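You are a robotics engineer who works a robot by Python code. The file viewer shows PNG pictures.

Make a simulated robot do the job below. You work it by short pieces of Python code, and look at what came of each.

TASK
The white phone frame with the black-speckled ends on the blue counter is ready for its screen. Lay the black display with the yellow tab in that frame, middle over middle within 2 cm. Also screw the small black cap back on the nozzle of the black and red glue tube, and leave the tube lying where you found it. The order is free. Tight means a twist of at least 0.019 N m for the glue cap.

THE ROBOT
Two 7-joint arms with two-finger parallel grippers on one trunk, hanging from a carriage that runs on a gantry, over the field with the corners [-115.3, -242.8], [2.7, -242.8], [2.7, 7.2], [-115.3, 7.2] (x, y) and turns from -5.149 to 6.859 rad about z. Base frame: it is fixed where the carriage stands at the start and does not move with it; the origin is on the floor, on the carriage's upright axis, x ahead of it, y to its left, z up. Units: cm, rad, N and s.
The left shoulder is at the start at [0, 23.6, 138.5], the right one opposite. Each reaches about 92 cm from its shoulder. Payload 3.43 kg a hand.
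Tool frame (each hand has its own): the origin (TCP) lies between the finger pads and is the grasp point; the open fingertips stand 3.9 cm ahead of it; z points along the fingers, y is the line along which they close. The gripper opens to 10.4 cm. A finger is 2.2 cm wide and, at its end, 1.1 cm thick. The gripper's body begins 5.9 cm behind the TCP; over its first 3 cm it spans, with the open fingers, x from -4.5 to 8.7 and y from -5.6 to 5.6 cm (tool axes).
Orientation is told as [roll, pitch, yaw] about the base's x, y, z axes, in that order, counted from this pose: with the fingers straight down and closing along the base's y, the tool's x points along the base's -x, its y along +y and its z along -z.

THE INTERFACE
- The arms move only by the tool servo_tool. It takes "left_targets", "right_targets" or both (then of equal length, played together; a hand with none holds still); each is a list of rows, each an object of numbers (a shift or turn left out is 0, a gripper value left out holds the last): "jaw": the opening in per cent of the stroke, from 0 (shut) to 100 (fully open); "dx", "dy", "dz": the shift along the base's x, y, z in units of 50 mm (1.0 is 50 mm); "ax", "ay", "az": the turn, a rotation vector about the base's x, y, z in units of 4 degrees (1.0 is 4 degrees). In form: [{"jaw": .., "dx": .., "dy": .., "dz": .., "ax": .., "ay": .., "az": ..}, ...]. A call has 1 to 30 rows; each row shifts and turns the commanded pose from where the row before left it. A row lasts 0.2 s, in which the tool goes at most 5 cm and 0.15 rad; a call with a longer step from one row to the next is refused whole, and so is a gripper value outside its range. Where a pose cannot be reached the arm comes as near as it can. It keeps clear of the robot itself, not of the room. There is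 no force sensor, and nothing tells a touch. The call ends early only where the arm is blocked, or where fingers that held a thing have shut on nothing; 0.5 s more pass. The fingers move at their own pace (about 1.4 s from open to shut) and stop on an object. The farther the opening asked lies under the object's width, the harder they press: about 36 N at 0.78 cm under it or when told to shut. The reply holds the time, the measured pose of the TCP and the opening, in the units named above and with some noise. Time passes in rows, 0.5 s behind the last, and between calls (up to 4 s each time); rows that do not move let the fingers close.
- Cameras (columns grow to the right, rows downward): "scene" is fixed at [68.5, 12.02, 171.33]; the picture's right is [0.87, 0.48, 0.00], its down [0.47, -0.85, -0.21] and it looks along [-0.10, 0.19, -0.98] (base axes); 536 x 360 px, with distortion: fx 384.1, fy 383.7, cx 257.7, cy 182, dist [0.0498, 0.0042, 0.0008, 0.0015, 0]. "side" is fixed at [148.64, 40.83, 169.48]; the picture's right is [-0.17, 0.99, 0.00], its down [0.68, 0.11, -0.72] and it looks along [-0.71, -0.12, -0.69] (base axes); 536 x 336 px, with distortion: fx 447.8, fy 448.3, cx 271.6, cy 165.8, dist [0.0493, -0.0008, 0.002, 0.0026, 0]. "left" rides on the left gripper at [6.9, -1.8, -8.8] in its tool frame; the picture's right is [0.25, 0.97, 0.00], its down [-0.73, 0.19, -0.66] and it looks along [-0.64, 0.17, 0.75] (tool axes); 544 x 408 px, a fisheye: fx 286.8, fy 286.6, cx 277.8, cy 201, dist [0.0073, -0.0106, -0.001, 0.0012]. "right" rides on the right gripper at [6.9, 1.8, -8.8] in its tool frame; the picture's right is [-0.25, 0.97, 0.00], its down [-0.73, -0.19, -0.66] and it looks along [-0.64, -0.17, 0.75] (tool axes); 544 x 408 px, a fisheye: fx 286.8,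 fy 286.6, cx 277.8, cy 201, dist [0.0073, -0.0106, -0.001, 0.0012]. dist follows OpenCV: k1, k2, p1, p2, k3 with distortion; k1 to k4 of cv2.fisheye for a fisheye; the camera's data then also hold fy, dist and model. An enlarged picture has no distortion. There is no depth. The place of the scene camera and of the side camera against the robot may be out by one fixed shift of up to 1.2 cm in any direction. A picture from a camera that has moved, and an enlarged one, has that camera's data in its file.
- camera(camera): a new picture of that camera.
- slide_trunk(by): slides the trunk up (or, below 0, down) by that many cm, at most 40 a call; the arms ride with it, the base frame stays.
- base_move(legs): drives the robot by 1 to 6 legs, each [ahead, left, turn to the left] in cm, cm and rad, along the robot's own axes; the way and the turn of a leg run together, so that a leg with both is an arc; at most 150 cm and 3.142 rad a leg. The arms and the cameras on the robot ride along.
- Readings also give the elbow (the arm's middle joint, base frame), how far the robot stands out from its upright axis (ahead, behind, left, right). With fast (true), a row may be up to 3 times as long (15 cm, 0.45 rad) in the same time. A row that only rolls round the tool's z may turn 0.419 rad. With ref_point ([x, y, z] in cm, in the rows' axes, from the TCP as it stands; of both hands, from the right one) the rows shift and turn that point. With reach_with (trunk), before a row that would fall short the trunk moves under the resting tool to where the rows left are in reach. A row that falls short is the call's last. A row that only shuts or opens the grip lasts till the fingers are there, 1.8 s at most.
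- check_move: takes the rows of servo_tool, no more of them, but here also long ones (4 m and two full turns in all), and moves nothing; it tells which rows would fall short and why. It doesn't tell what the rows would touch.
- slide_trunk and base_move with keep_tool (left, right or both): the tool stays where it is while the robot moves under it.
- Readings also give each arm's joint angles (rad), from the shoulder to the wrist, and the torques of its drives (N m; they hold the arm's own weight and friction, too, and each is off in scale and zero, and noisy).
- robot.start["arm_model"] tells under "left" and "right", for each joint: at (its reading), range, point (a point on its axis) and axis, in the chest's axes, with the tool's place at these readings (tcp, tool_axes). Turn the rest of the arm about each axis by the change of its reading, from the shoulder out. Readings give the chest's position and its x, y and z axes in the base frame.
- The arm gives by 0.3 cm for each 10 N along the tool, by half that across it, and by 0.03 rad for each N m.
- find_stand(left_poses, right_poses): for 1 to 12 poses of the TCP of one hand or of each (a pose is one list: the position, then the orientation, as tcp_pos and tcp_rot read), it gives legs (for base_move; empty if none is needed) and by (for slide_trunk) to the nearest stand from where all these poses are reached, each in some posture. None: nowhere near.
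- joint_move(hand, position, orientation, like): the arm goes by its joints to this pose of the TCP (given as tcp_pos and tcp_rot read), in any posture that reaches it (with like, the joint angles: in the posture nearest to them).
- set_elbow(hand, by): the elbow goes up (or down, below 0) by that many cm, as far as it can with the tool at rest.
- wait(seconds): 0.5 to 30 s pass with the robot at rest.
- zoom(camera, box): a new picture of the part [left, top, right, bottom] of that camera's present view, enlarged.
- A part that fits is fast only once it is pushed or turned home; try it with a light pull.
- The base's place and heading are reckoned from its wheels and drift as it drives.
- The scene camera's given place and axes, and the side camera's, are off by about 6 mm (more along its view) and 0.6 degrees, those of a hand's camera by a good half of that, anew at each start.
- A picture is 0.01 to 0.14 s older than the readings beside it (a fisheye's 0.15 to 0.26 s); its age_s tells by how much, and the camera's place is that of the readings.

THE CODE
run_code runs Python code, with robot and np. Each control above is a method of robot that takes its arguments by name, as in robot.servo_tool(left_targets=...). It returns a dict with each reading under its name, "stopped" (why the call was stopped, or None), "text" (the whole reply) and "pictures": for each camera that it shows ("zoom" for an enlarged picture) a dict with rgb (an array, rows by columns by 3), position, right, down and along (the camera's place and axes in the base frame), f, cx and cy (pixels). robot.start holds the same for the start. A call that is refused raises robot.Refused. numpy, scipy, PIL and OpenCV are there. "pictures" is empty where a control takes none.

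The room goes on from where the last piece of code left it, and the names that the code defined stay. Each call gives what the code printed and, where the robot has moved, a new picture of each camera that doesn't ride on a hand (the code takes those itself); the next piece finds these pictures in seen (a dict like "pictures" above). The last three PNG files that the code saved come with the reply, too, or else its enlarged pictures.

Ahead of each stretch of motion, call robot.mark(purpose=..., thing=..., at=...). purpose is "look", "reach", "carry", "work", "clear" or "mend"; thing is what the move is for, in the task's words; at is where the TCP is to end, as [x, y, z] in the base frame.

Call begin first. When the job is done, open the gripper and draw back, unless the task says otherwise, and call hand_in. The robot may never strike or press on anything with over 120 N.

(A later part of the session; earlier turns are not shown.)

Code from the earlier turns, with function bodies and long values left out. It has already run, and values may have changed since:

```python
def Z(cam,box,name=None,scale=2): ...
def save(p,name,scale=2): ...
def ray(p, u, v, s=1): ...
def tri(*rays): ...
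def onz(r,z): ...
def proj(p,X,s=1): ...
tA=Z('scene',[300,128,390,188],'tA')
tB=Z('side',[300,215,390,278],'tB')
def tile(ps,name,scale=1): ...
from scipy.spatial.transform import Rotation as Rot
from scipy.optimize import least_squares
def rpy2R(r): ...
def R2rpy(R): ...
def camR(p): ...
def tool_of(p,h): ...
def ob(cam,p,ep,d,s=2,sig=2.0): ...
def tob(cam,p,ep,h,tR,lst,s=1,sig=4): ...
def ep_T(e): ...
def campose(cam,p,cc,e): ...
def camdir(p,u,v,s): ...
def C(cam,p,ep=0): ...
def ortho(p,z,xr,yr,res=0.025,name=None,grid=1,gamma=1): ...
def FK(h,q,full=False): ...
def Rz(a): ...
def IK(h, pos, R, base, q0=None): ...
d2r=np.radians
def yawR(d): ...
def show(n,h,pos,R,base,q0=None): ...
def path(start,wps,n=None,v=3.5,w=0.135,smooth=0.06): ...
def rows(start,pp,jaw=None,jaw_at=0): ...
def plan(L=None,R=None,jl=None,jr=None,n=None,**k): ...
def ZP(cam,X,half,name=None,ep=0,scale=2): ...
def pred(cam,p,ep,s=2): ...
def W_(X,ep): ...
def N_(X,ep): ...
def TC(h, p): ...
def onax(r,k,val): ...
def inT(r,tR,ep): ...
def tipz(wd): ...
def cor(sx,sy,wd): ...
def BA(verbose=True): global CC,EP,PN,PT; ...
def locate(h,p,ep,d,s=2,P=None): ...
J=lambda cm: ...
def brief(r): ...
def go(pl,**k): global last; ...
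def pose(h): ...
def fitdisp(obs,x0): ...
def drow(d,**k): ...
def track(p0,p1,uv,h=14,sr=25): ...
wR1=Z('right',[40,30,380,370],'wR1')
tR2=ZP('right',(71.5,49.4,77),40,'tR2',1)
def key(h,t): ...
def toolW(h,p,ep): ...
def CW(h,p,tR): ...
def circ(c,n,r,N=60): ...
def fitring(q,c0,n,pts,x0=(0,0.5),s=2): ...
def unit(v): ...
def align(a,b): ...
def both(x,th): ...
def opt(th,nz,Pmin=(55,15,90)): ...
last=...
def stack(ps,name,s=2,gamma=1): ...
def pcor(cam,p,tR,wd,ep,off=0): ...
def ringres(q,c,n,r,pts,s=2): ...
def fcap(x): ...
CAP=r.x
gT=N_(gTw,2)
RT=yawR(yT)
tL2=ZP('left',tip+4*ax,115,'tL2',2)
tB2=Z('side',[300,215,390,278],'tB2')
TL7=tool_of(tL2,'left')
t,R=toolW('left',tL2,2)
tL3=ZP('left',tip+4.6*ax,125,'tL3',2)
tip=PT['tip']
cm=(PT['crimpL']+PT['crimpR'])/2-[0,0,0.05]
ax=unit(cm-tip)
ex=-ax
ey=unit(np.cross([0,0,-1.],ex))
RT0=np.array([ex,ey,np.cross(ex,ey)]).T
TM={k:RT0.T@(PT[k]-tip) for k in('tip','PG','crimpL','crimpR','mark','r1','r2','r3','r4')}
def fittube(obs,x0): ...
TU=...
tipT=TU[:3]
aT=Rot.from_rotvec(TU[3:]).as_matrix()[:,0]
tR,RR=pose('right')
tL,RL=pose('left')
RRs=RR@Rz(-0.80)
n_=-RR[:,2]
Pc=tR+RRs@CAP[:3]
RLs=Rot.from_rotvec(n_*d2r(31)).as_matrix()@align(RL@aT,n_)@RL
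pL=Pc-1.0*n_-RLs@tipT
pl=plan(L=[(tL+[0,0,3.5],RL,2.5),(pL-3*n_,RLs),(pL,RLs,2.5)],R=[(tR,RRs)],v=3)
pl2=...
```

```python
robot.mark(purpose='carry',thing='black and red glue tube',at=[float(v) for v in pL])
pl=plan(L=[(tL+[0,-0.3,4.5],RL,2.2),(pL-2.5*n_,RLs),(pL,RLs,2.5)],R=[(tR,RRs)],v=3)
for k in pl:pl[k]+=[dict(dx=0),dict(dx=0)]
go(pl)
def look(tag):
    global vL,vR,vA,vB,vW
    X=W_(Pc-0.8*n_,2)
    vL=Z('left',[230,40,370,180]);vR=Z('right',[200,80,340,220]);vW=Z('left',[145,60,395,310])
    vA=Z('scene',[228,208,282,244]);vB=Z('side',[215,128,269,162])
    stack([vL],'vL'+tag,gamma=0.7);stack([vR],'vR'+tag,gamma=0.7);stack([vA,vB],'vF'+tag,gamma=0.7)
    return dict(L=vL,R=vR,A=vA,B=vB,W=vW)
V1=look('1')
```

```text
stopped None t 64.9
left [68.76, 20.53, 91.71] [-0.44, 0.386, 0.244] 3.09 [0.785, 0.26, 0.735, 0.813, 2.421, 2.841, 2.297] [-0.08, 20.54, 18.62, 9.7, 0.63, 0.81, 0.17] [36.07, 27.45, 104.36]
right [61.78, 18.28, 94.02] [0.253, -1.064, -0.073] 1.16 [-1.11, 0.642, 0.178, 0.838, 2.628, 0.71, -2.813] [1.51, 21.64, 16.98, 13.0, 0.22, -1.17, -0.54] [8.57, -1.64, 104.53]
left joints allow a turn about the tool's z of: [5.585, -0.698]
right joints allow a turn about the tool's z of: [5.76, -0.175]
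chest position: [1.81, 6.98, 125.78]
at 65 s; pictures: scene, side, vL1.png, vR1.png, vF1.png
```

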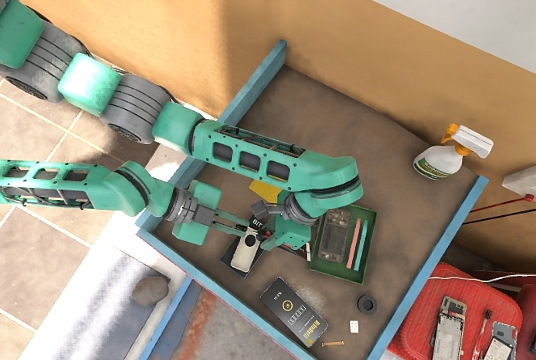

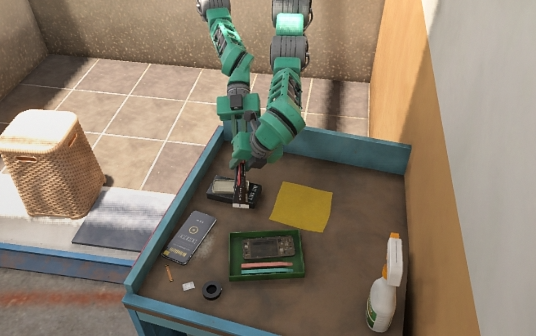

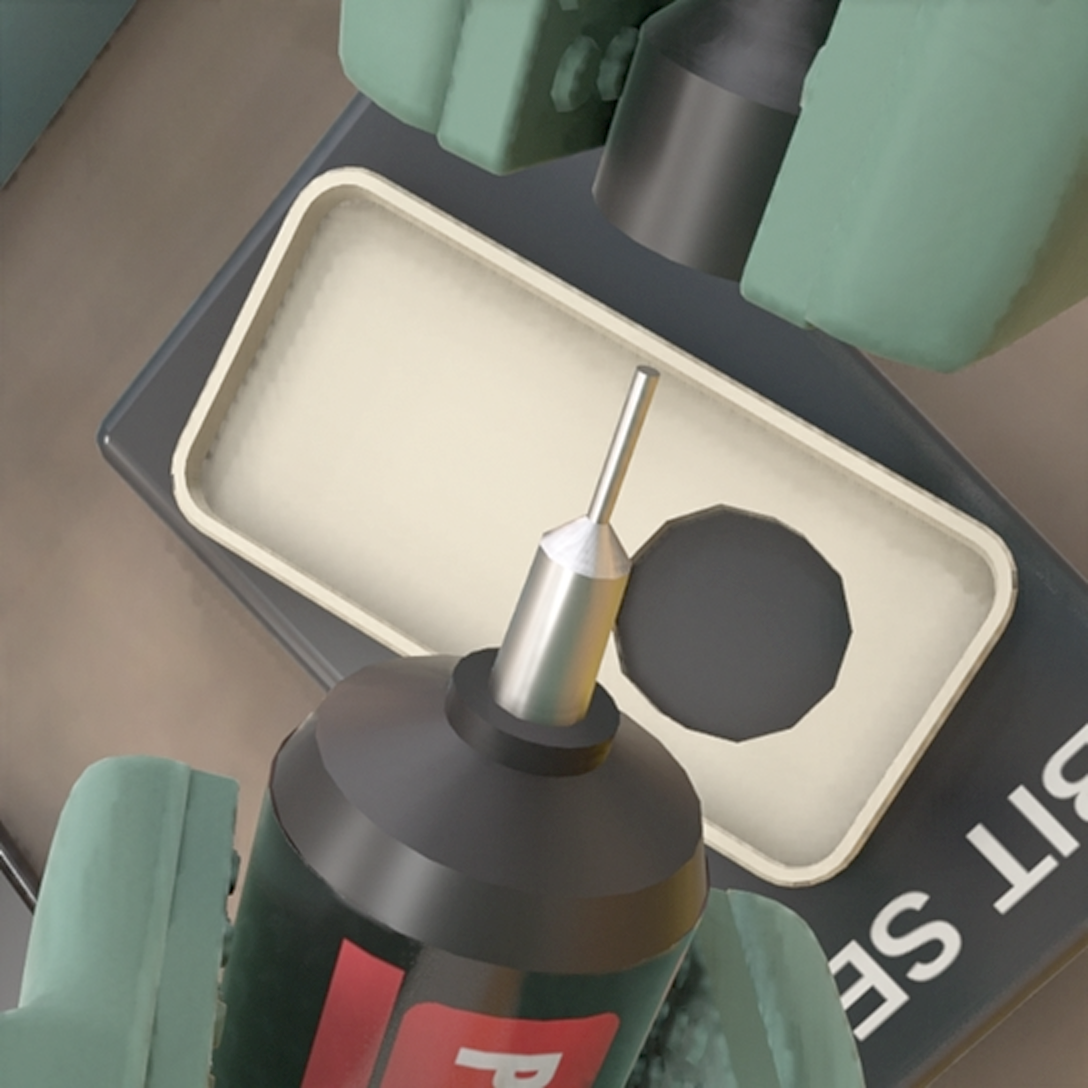

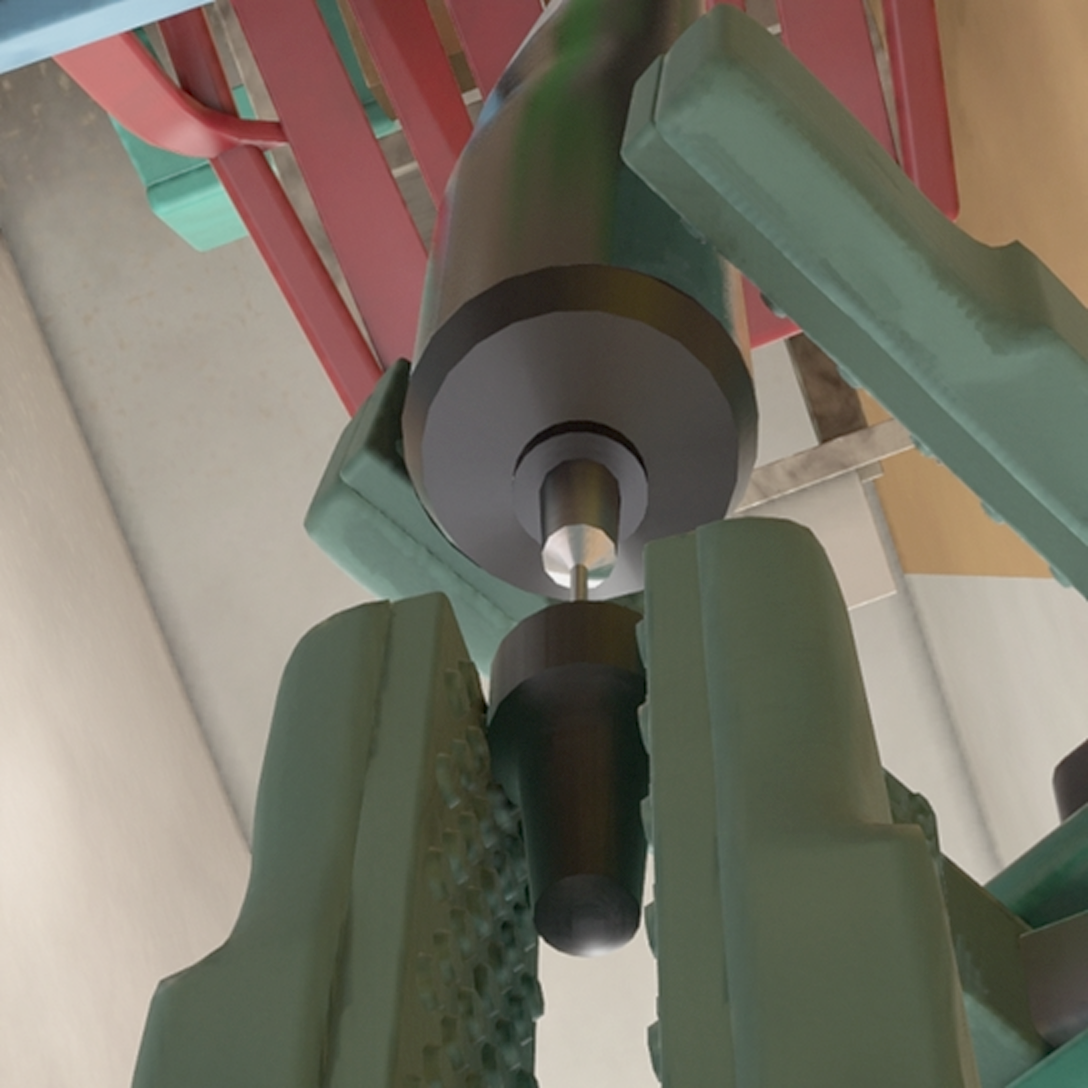

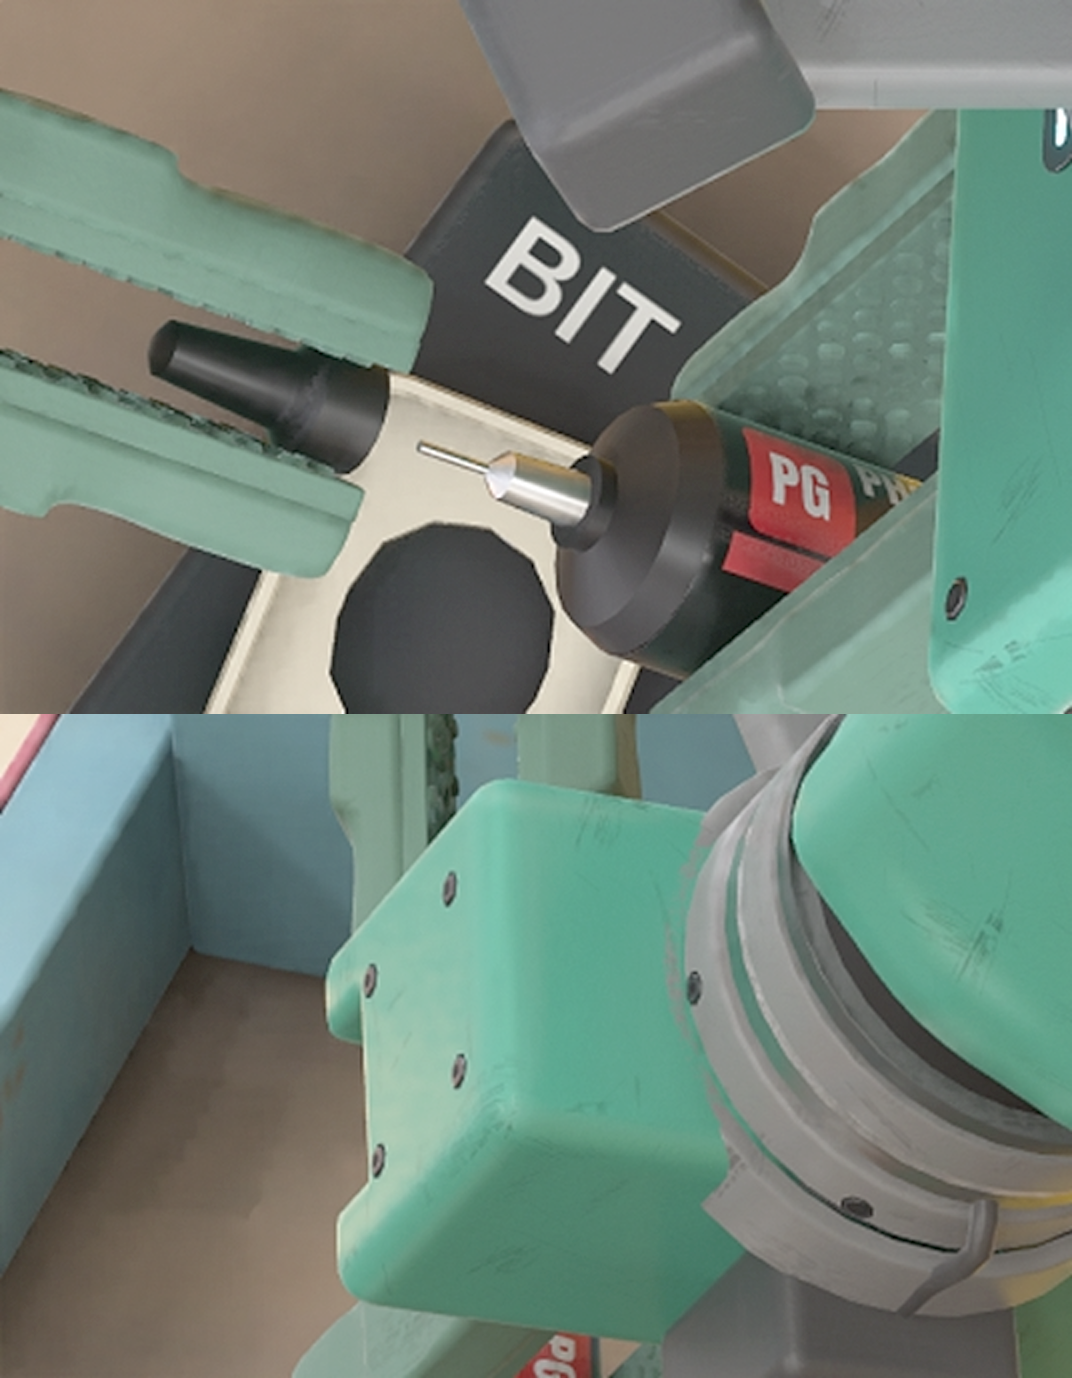

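```python
RING={'mt':(0.975,0.275),'nt':(1.885,0.498),'nb':(2.085,0.497),'st':(2.385,1.186),'bt':(2.78,1.377)}
CRING={'top':(2.30,0.30),'base':(0,0.612),'sk':(0.70,0.615)}
def tW(h,p,ep=2):
    t,R=tool_of(p,h);Re,te=ep_T(EP[ep]);return Re@t+te,Re@R
def joint(V,O,wl=3.09,wr=1.16):
    tl,Rl=tW('left',V['L']);tr,Rr=tW('right',V['R']);qa=C('scene',V['A'])
    rv=lambda v:Rot.from_rotvec(v).as_matrix()
    def un(x):
        L=(tl+x[0:3],rv(x[3:6])@Rl);R=(tr+x[6:9],rv(x[9:12])@Rr)
        T=(L[0]+L[1]@(TU[:3]+x[12:15]),L[1]@rv(TU[3:]+x[15:18]))
        c=R[0]+R[1]@(CAP[:3]+x[18:21]);n=R[1]@unit([CAP[3]+x[21],CAP[4]+x[22],1])
        return L,R,T,c,n
    def f(x):
        L,R,T,c,n=un(x);Q={'L':CW('left',V['L'],L),'R':CW('right',V['R'],R),'A':qa,'W':CW('left',V['W'],L)};r=[]
        for v,d in O.items():
            q=Q[v]
            for k,pts in d.items():
                if k in RING:r+=list(np.array(ringres(q,T[0]-RING[k][0]*T[1][:,0],T[1][:,0],RING[k][1],pts))/(0.012 if v=='R' else 0.03))
                elif k in CRING:r+=list(np.array(ringres(q,c-CRING[k][0]*n,n,CRING[k][1],pts))/(0.012 if v=='R' else 0.04))
                elif k in TM:r+=list((proj(q,T[0]+T[1]@TM[k],2)-pts)/2.5)
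                elif k=='captop':r+=list((proj(q,c-2.3*n,2)-pts)/2.5)
                else:
                    H=L if k[0]=='l' else R;r+=list((proj(q,H[0]+H[1]@np.array(cor(k[1],k[2],wl if k[0]=='l' else wr)),2)-pts)/5)
        return np.r_[r,x[0:3]/0.1,x[3:6]/0.002,x[6:9]/0.1,x[9:12]/0.002,x[12:15]/0.1,x[15:18]/0.03,x[18:21]/0.05,x[21:23]/0.05]
    s=least_squares(f,np.zeros(23),x_scale='jac');L,R,T,c,n=un(s.x)
    print('max res',np.abs(s.fun).max().round(2),'dL',s.x[:3],'dR',s.x[6:9],'\n tube in hand moved',s.x[12:15],np.degrees(s.x[15:18]),'cap in hand moved',s.x[18:21],np.degrees(s.x[21:]))
    print('cap mouth in tube frame',T[1].T@(c-T[0]),'axis err deg',np.degrees(T[1].T@-n)[1:])
    return L,R,T,c,n
O1={'L':{'tip':(649,371),'r1':(344,938),'r2':(404,970),'mt':[(541,540),(553,563),(585,577),(614,578),(629,565)],'nt':[(453,675),(470,713),(520,743),(570,749),(610,737),(620,712)],'bt':[(270,795),(300,857),(370,912),(460,955),(560,973),(645,960),(695,927)],'base':[(593,192),(603,217),(650,250),(700,271),(735,279)],('r',-1,-1):(503,174),('r',-1,1):(740,293)},
'R':{'bt':[(580,264),(500,283),(440,328),(408,385),(660,283),(725,333),(755,400)],'st':[(578,310),(490,334),(432,398),(422,445),(660,331),(722,395),(738,480)],'nt':[(580,432),(513,490),(648,492),(530,452),(630,450)],'base':[(590,600),(527,616),(502,638),(636,610)],'top':[(533,915),(640,914),(587,873)],('r',1,-1):(445,591),('r',1,1):(644,544),('l',1,1):(620,154)},
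'A':{'tip':(419,446),'PG':(801,488),'r1':(721,568),'r2':(735,531),'captop':(166,349),('r',-1,-1):(365,488),('r',-1,1):(410,373)}}
O1['L']={(k if not isinstance(k,tuple) else k):v for k,v in O1['L'].items()}
tr,Rr=tW('right',V1['R']);tl,Rl=tW('left',V1['L'])
print({(sx,sy):proj(CW('left',V1['L'],(tl,Rl)),tr+Rr@np.array(cor(sx,sy,1.16)),2).round().tolist() for sx in(1,-1) for sy in(1,-1)})
print({(sx,sy):proj(CW('right',V1['R'],(tr,Rr)),tl+Rl@np.array(cor(sx,sy,3.09)),2).round().tolist() for sx in(1,-1) for sy in(1,-1)})
L,R,T,c,n=joint(V1,O1)
```

```text
{(1, 1): [919.0, 170.0], (1, -1): [701.0, 69.0], (-1, 1): [733.0, 243.0], (-1, -1): [485.0, 122.0]}
{(1, 1): [638.0, 141.0], (1, -1): [373.0, 442.0], (-1, 1): [650.0, 71.0], (-1, -1): [409.0, 350.0]}
max res 1.88 dL [-0.118 -0.13   0.042] dR [ 0.001  0.008 -0.012] 
 tube in hand moved [-0.016  0.019  0.058] [-0.165 -1.408  0.412] cap in hand moved [ 0.003 -0.007  0.009] [-0.117  0.165]
cap mouth in tube frame [ 0.73   0.076 -0.027] axis err deg [-0.424 -1.384]
at 65 s; pictures: none, as the robot has not moved
```

```python
axW=T[1][:,0];cT=T[1].T@(c-T[0]);Re=ep_T(EP[2])[0]
lat=Re.T@T[1]@np.array([0,-cT[1],-cT[2]]);adv=-Re.T@axW
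tR,RR=pose('right')
robot.mark(purpose='carry',thing='small black cap',at=[float(v) for v in tR+adv*2.7])
go(dict(right_targets=[drow(lat*0.5+adv*0.2),drow(lat*0.5+adv*0.3),drow(adv*0.3),drow(adv*0.3),drow(adv*0.2),drow((0,0,0)),drow((0,0,0))]))
def look(tag):
    vL=Z('left',[230,40,370,180]);vR=Z('right',[200,80,340,220]);vW=Z('left',[145,60,395,310]);vA=Z('scene',[228,208,282,244])
    stack([vL],'vL'+tag,gamma=0.7);stack([vR],'vR'+tag,gamma=0.7);stack([vA],'vF'+tag,gamma=0.7)
    return dict(L=vL,R=vR,A=vA,W=vW)
V2=look('2')
```

```text
stopped None t 66.4
left [68.77, 20.53, 91.71] [-0.44, 0.386, 0.244] 3.09 [0.785, 0.26, 0.733, 0.813, 2.423, 2.841, 2.297] [-0.39, 20.19, 18.78, 9.67, 0.57, 0.92, 0.21] [36.07, 27.45, 104.36]
right [62.83, 18.39, 93.3] [0.252, -1.064, -0.073] 1.16 [-1.105, 0.712, 0.138, 0.761, 2.628, 0.656, -2.779] [1.41, 22.24, 17.21, 13.27, 0.16, -1.04, -0.59] [10.07, -1.27, 105.83]
right joints allow a turn about the tool's z of: [5.76, -0.175]
chest position: [1.81, 6.99, 125.78]
at 66 s; pictures: scene, side, vL2.png, vR2.png, vF2.png
```

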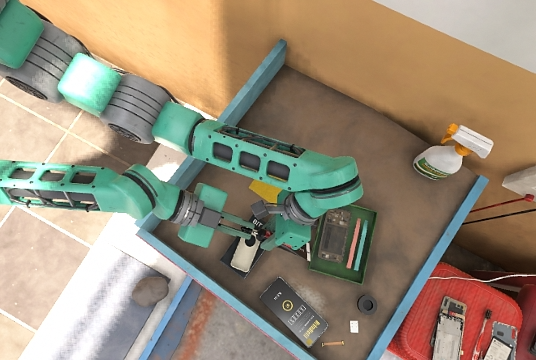

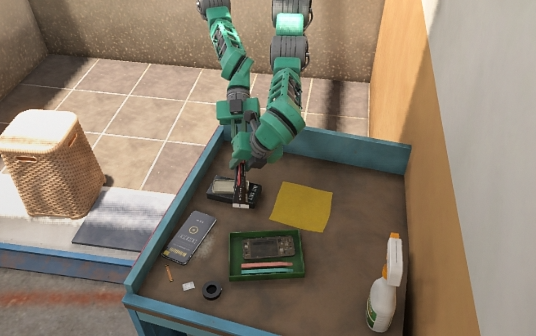

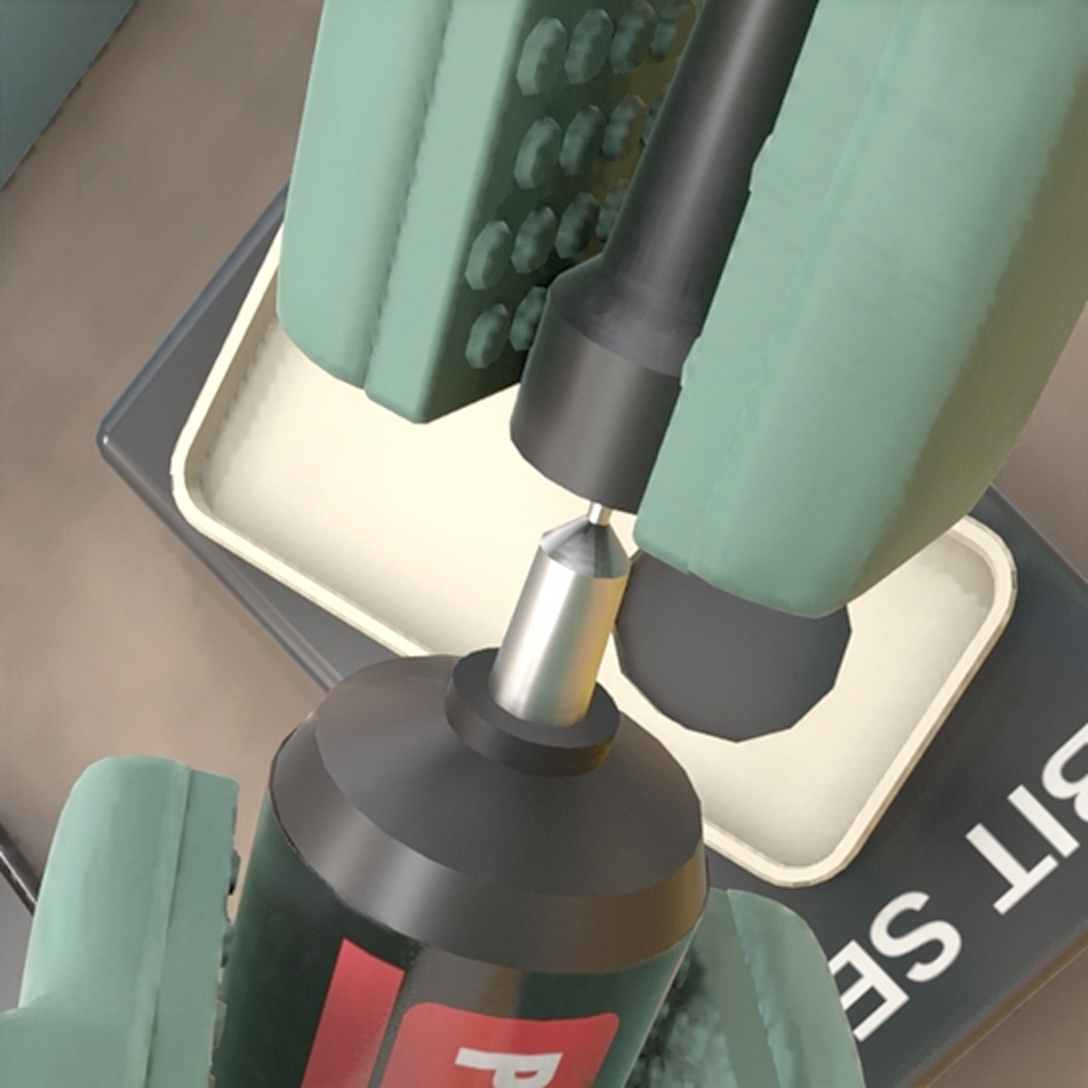

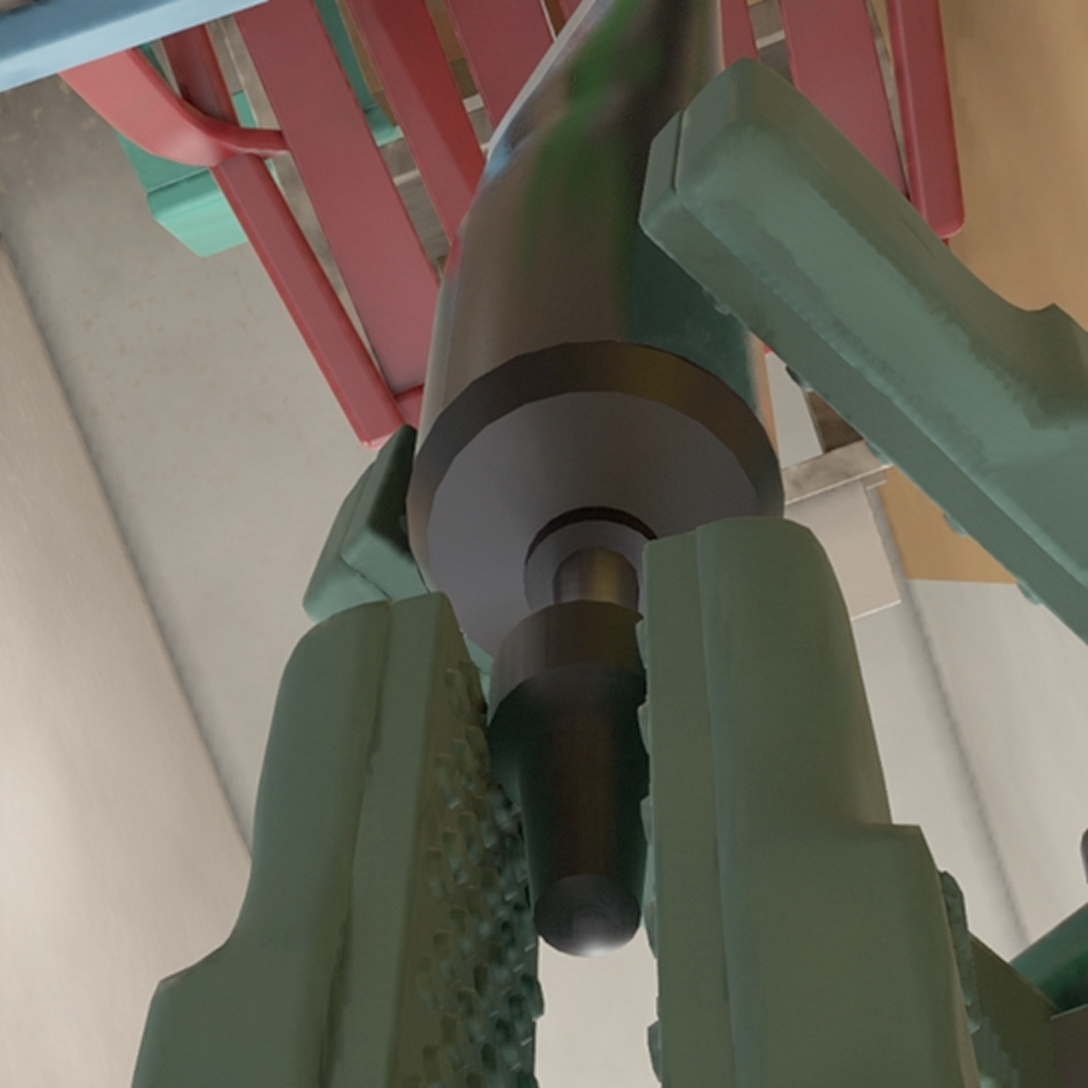

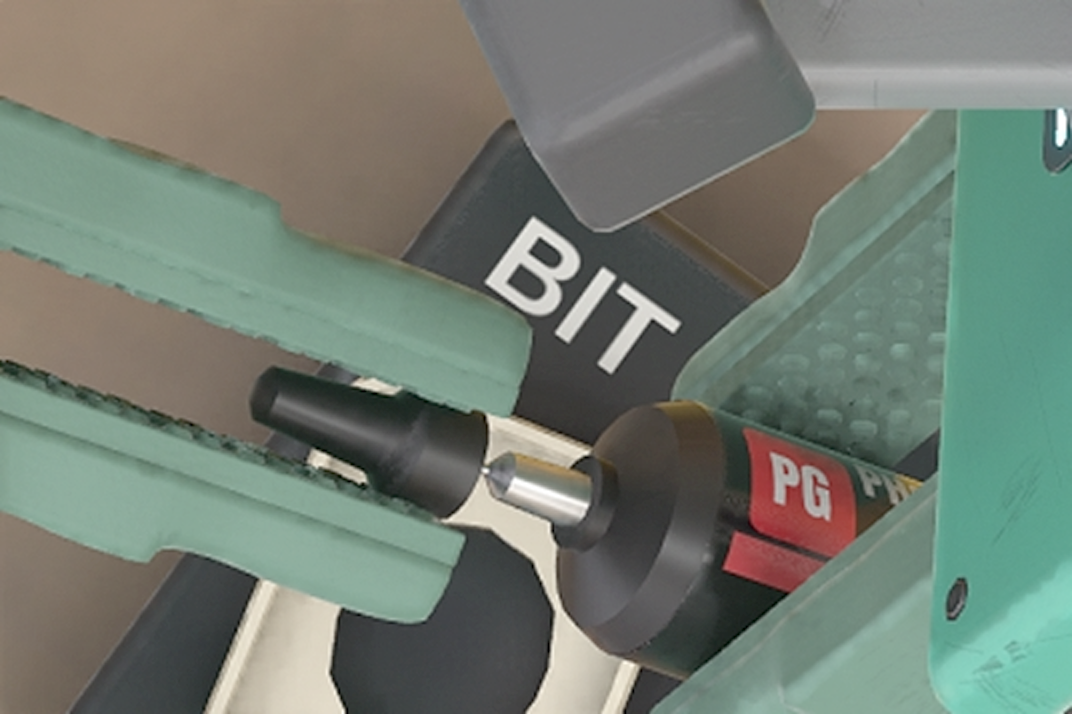

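```python
TU=np.r_[L[1].T@(T[0]-L[0]),Rot.from_matrix(L[1].T@T[1]).as_rotvec()]
fixL={k:O1['L'][k] for k in('r1','r2','nt','bt')};fixA={k:O1['A'][k] for k in('PG','r1','r2')};fixR={k:O1['R'][k] for k in('base','top',('r',1,-1),('r',1,1))}
O2={'L':{**fixL,'mt':O1['L']['mt'],'base':[(510,430),(520,455),(560,486),(603,504),(635,512)],('r',-1,-1):(421,424),('r',-1,1):(632,540)},
'R':{**fixR,'bt':[(597,340),(520,357),(450,403),(412,470),(680,357),(750,410),(783,490)],'st':[(597,391),(500,415),(440,480),(427,530),(685,414),(745,475)],('l',1,1):(638,221)},
'A':{**fixA,'captop':(267,395),('r',-1,-1):(466,533),('r',-1,1):(511,418)}}
L,R,T,c,n=joint(V2,O2)
axW=T[1][:,0];cT=T[1].T@(c-T[0]);lat=Re.T@T[1]@np.array([0,-cT[1],-cT[2]]);adv=-Re.T@axW
dist=1.85+cT[0];print(dist)
go(dict(right_targets=[drow(lat*a+adv*dist*b) for a,b in zip((0.5,0.5,0,0,0,0,0,0),(0.15,0.25,0.22,0.18,0.12,0.08,0,0))]))
V3=look('3')
```

```text
max res 1.91 dL [-0.114 -0.14   0.007] dR [ 0.015  0.124 -0.02 ] 
 tube in hand moved [-0.011 -0.003  0.032] [ 0.018 -0.541 -0.088] cap in hand moved [ 0.003 -0.008  0.008] [-0.097  0.159]
cap mouth in tube frame [-0.466  0.042  0.084] axis err deg [-0.288 -1.984]
1.383828338086293
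stopped None t 68.1
left [68.98, 20.56, 91.6] [-0.434, 0.38, 0.248] 3.09 [0.785, 0.265, 0.726, 0.819, 2.428, 2.831, 2.306] [-1.12, 18.47, 18.65, 9.65, 1.0, 1.92, 0.14] [36.37, 27.37, 104.26]
right [63.99, 18.91, 92.93] [0.255, -1.062, -0.072] 1.12 [-1.101, 0.801, 0.089, 0.67, 2.62, 0.6, -2.735] [3.26, 23.77, 16.5, 11.9, -0.01, -1.45, -0.55] [11.15, -0.85, 107.31]
right joints allow a turn about the tool's z of: [5.76, -0.524]
chest position: [1.81, 6.99, 125.78]
at 68 s; pictures: scene, side, vL3.png, vR3.png, vF3.png
```

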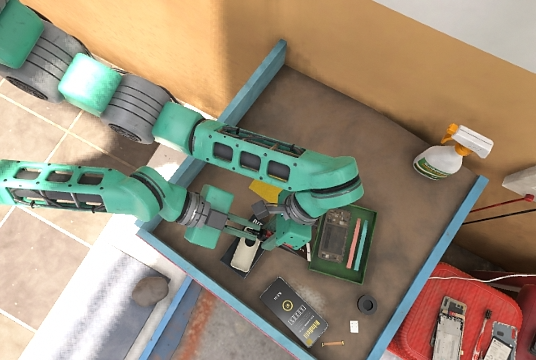

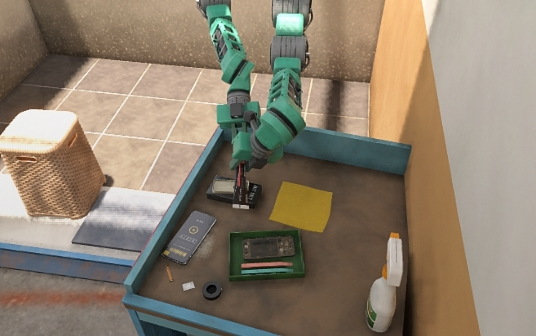

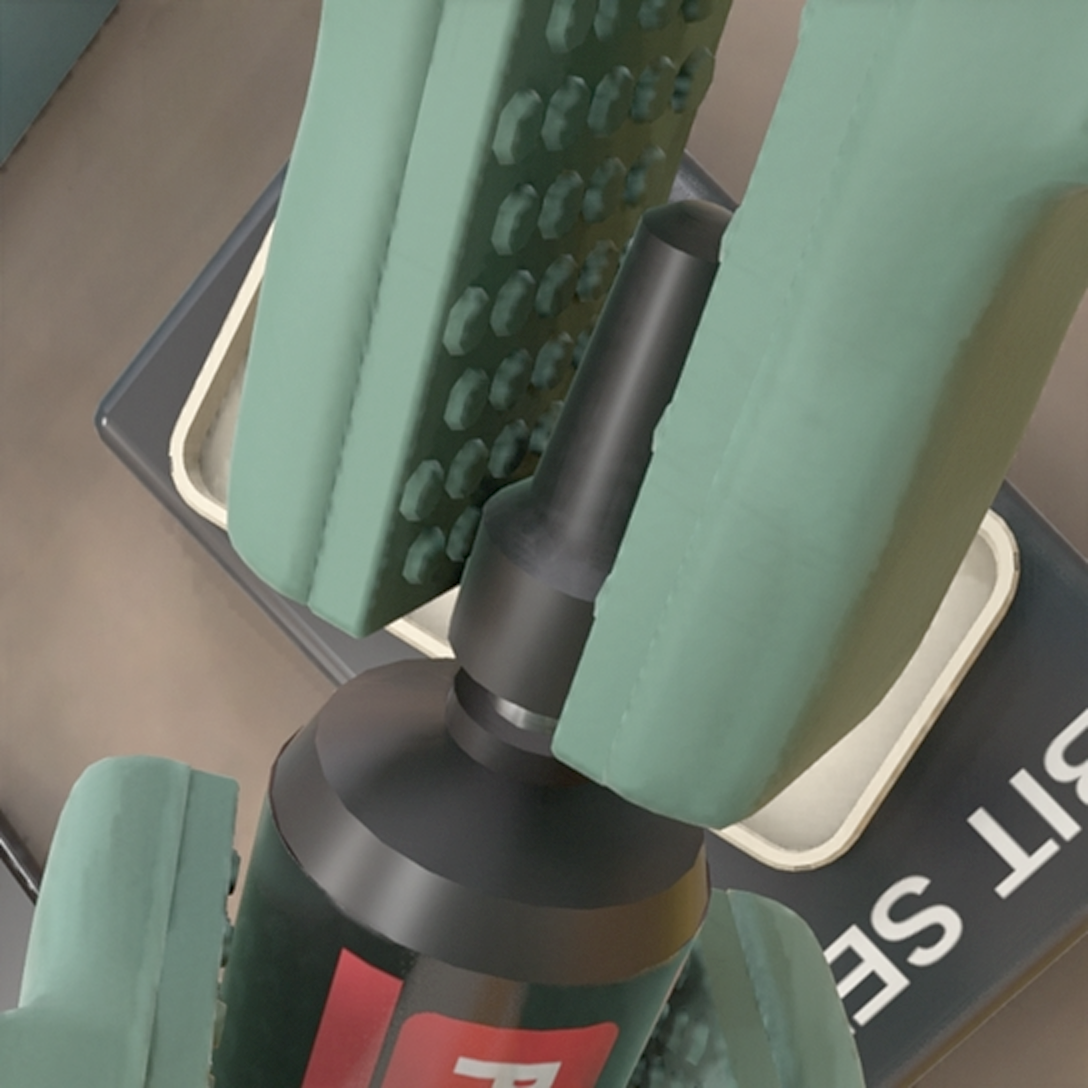

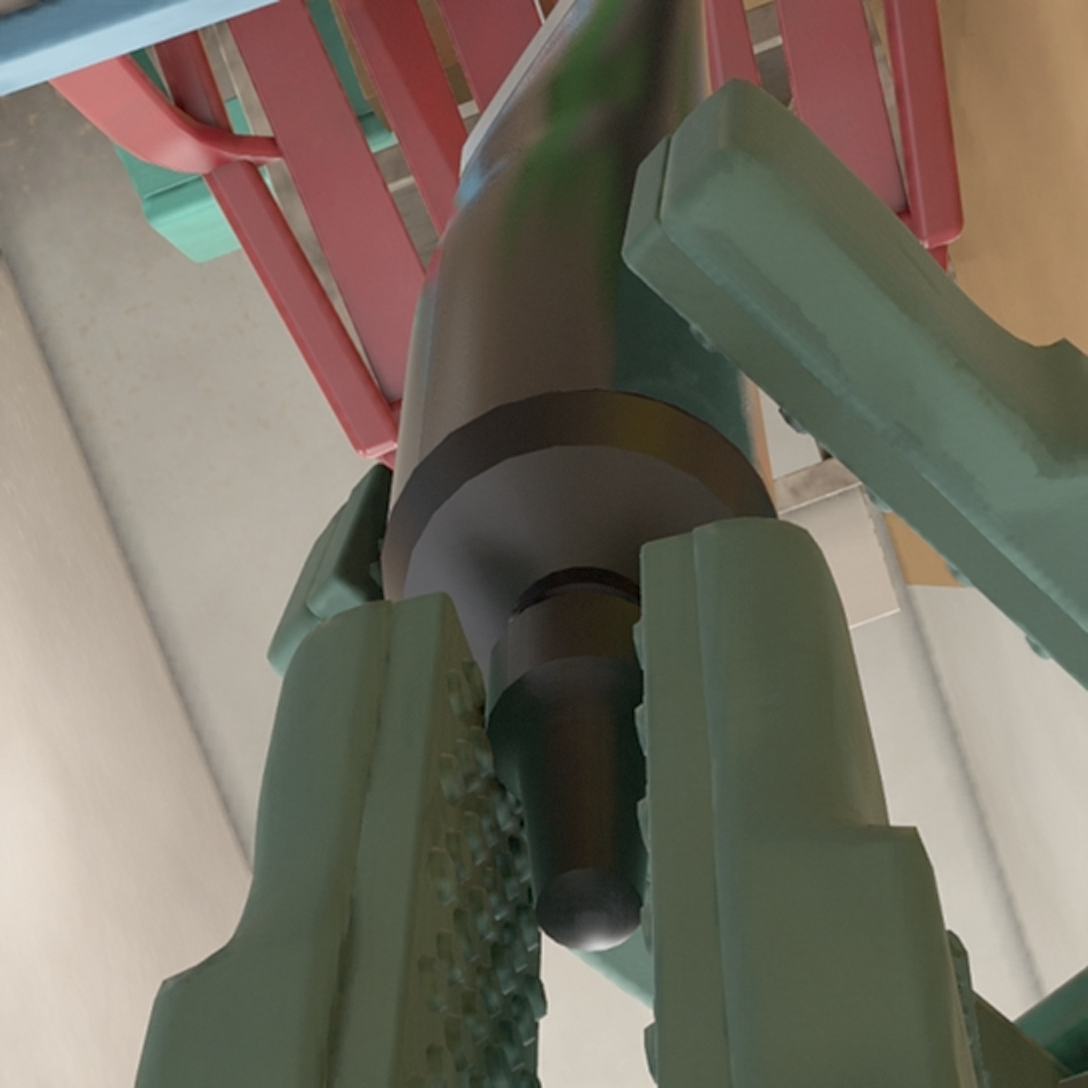

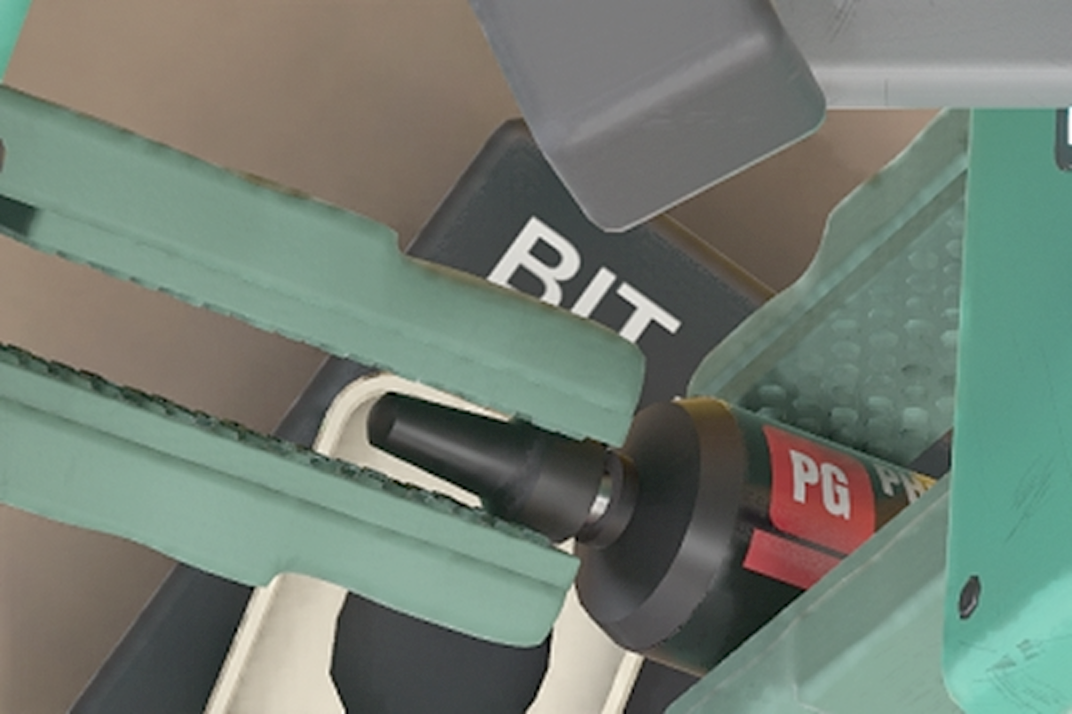

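```python
O3={'L':{'r1':(343,947),'r2':(403,980),'bt':[(270,800),(300,865),(370,921),(460,965),(560,984),(645,970),(695,936)],'base':[(447,640),(457,662),(497,693),(540,712)],'top':[(645,215),(655,237),(690,255),(718,263)],('r',-1,-1):(361,639),('r',-1,1):(551,752)},
'R':{'bt':[(583,388),(500,405),(428,455),(388,530),(670,405),(742,458),(775,510)],'st':[(583,445),(490,467),(425,525),(405,580),(680,470),(735,512)],('l',1,1):(621,256),'base':[(590,583),(555,588),(525,606),(635,600)],'top':[(536,910),(590,868),(552,880),(630,882)],('r',1,-1):(447,591),('r',1,1):(641,545)},
'A':{'PG':(820,484),'r1':(741,563),'r2':(755,527),'captop':(385,421),('r',-1,-1):(581,560),('r',-1,1):(624,445)}}
L,R,T,c,n=joint(V3,O3,wr=1.12)
print(R[1].T@(c-R[0]),R[1].T@n,'tube axis in right tool',R[1].T@-T[1][:,0],R[1].T@(T[0]-1.5*T[1][:,0]-R[0]))
```

```text
max res 2.09 dL [-0.014 -0.022  0.023] dR [-0.107  0.068 -0.018] 
 tube in hand moved [-0.005  0.008 -0.082] [ 0.373 -0.11   0.309] cap in hand moved [0.087 0.006 0.036] [ 1.578 -0.018]
cap mouth in tube frame [-1.56   0.038  0.019] axis err deg [-1.483 -3.515]
[0.163 0.012 2.409] [ 0.03 -0.01  1.  ] tube axis in right tool [-0.036  0.002  0.999] [ 0.129 -0.01   2.347]
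at 68 s; pictures: none, as the robot has not moved
```

```python
tR,RR=pose('right')
robot.mark(purpose='work',thing='small black cap',at=[float(v) for v in tR+adv*0.3])
ecc=np.array([0.135,0.0,2.38])
def screw(start,steps,feed,tilt=np.zeros(3),nt=3,shift=np.zeros(3)):
    t0,R0_=start;c0=t0+R0_@ecc;pp=[];a=0;tot=sum(steps)
    for i,s in enumerate(steps):
        a+=s;f=min(1,(i+1)/nt);Rn=Rot.from_rotvec(tilt*f).as_matrix()@R0_@Rz(a)
        pp.append((c0+shift*f+Rn[:,2]*feed*a/tot-Rn@ecc,Rn))
    return rows(start,pp),pp[-1]
tilt=Rot.from_matrix(align(RR[:,2],RR@unit([-0.042,0.003,1]))).as_rotvec()
rw,CMD=screw((tR,RR),[0.04,0.1,0.14,0.25,0.3,0.3,0.3,0.3,0.25,0.12,0,0],0.05,tilt)
go(dict(right_targets=rw))
V4=look('4')
```

```text
stopped None t 70.6
left [68.77, 20.6, 91.53] [-0.434, 0.38, 0.248] 3.09 [0.785, 0.264, 0.728, 0.819, 2.426, 2.833, 2.304] [-0.85, 19.23, 18.92, 9.68, 1.0, 1.79, 0.13] [36.37, 27.37, 104.26]
right [63.95, 18.69, 92.64] [1.013, 0.586, -1.69] 1.04 [-1.103, 0.838, -0.047, 0.766, 2.59, 0.564, -0.595] [2.1, 23.5, 15.75, 11.97, 0.01, -1.25, -0.44] [10.91, -0.79, 106.0]
right joints allow a turn about the tool's z of: [3.491, -2.443]
chest position: [1.81, 6.99, 125.78]
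at 71 s; pictures: scene, side, vL4.png, vR4.png, vF4.png
```

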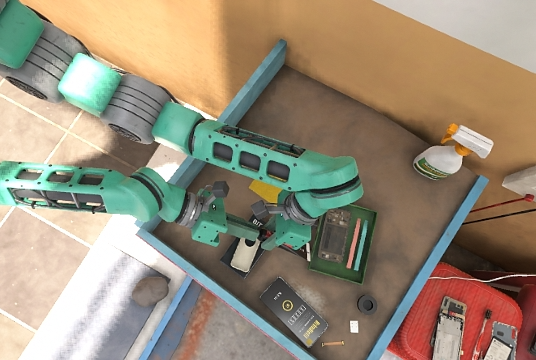

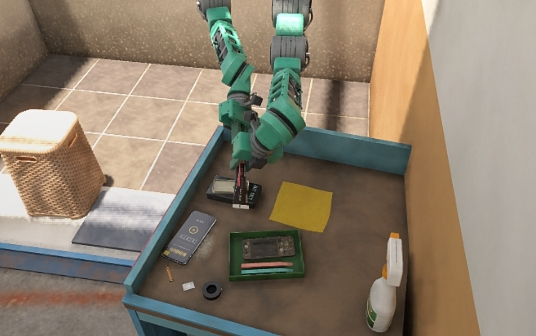

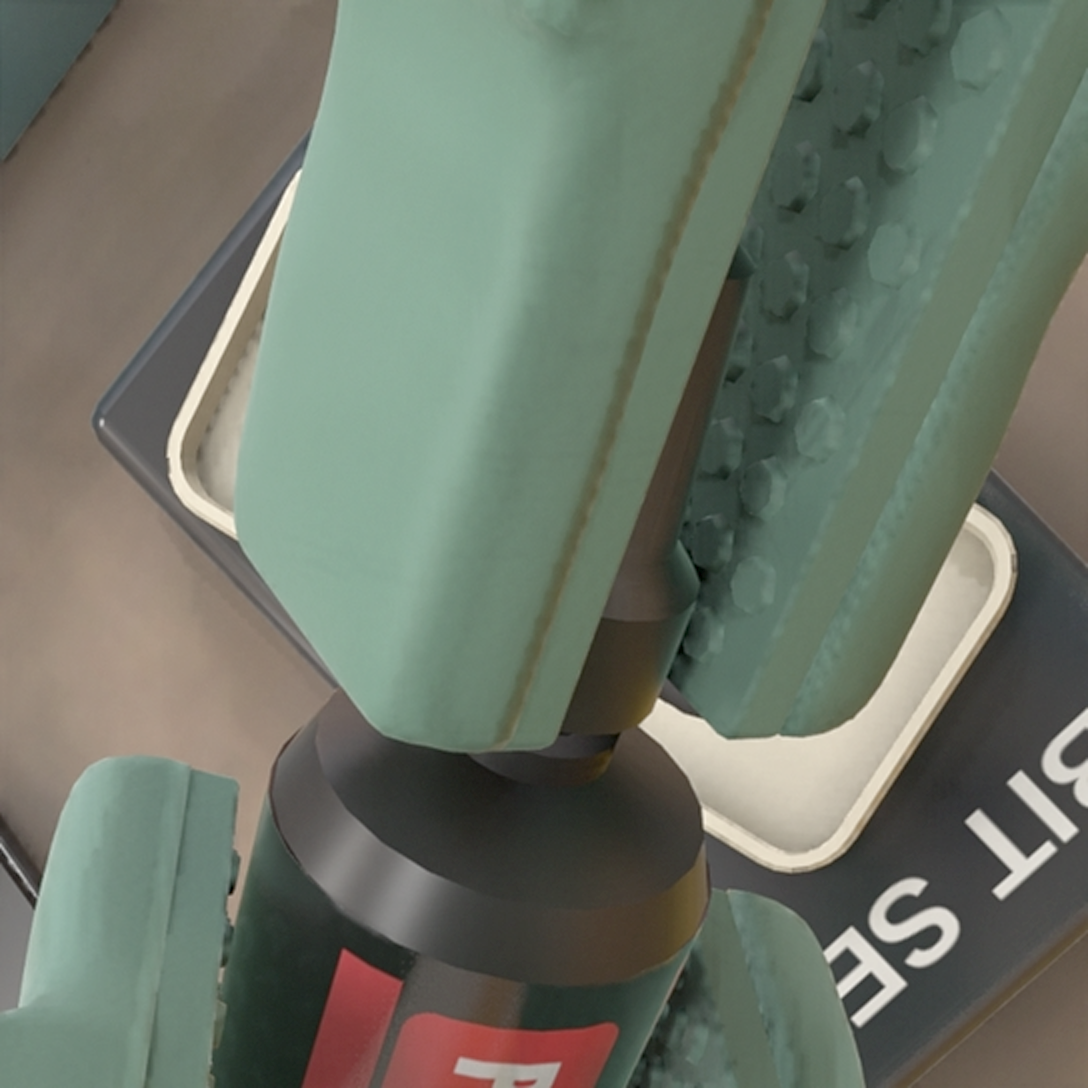

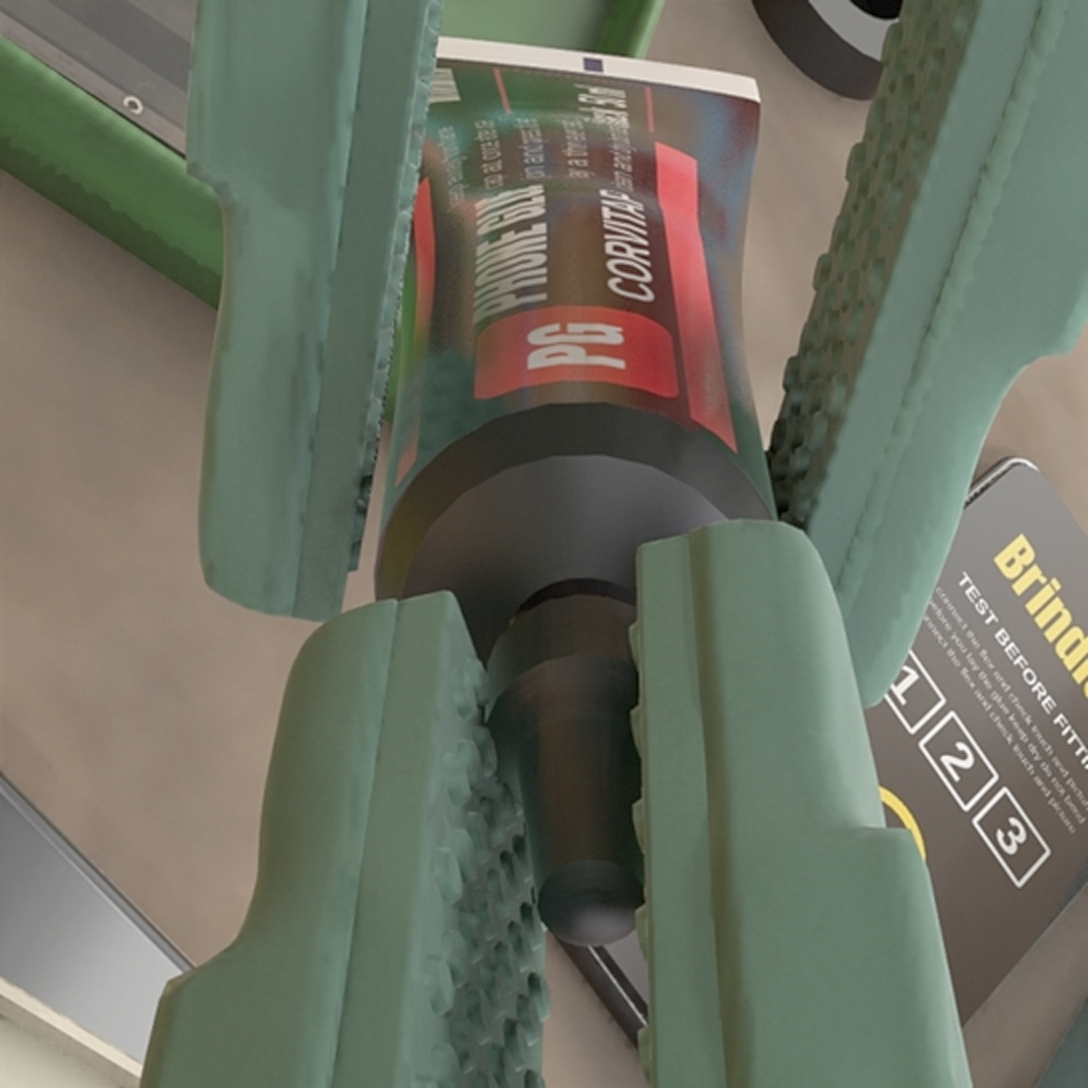

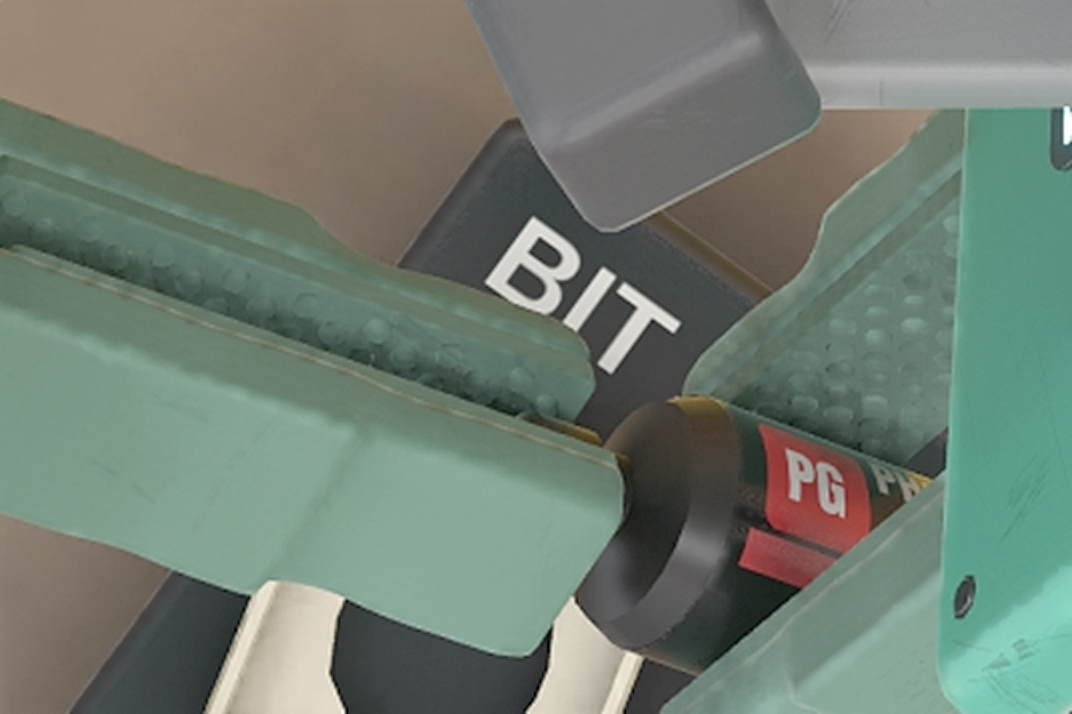

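```python
O4={'L':{**{k:O3['L'][k] for k in('r1','r2','bt')},'base':[(565,732),(610,734),(638,725),(653,708)],'sk':[(605,618),(652,622),(680,613),(697,594)],('r',1,1):(556,745),('r',1,-1):(724,738)},
'R':{'bt':[(580,402),(495,418),(425,465),(383,535),(665,420),(735,465),(772,520)],'st':[(583,455),(500,472),(430,528),(404,585),(680,480),(725,515)],'mark':(593,64),'crimpL':(755,79),'r1':(737,453),'r2':(692,420),'r3':(696,160),'r4':(655,141),'base':[(590,595),(550,601),(520,617),(632,605)],'top':[(536,903),(590,860),(552,873),(630,874)],('r',1,-1):(453,589),('r',1,1):(636,548)},
'A':{'PG':(816,483),'r1':(737,562),'r2':(751,526)}}
L,R,T,c,n=joint(V4,O4,wr=1.04)
print(R[1].T@(c-R[0]),R[1].T@n,'tube axis in right tool',R[1].T@-T[1][:,0],R[1].T@(T[0]-1.65*T[1][:,0]-R[0]))
z4=Z('right',[252,148,297,193]);stack([z4],'z4',gamma=0.5)
```

```text
max res 1.84 dL [-0.041  0.022 -0.003] dR [0.027 0.148 0.02 ] 
 tube in hand moved [-0.04   0.015 -0.105] [-0.325  2.506 -0.113] cap in hand moved [ 0.039  0.001 -0.023] [-1.601 -0.84 ]
cap mouth in tube frame [-1.645 -0.011 -0.004] axis err deg [0.02  0.849]
[0.115 0.007 2.351] [-0.026 -0.024  0.999] tube axis in right tool [-0.039 -0.031  0.999] [ 0.117 -0.005  2.356]
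at 71 s; pictures: z4.png
```

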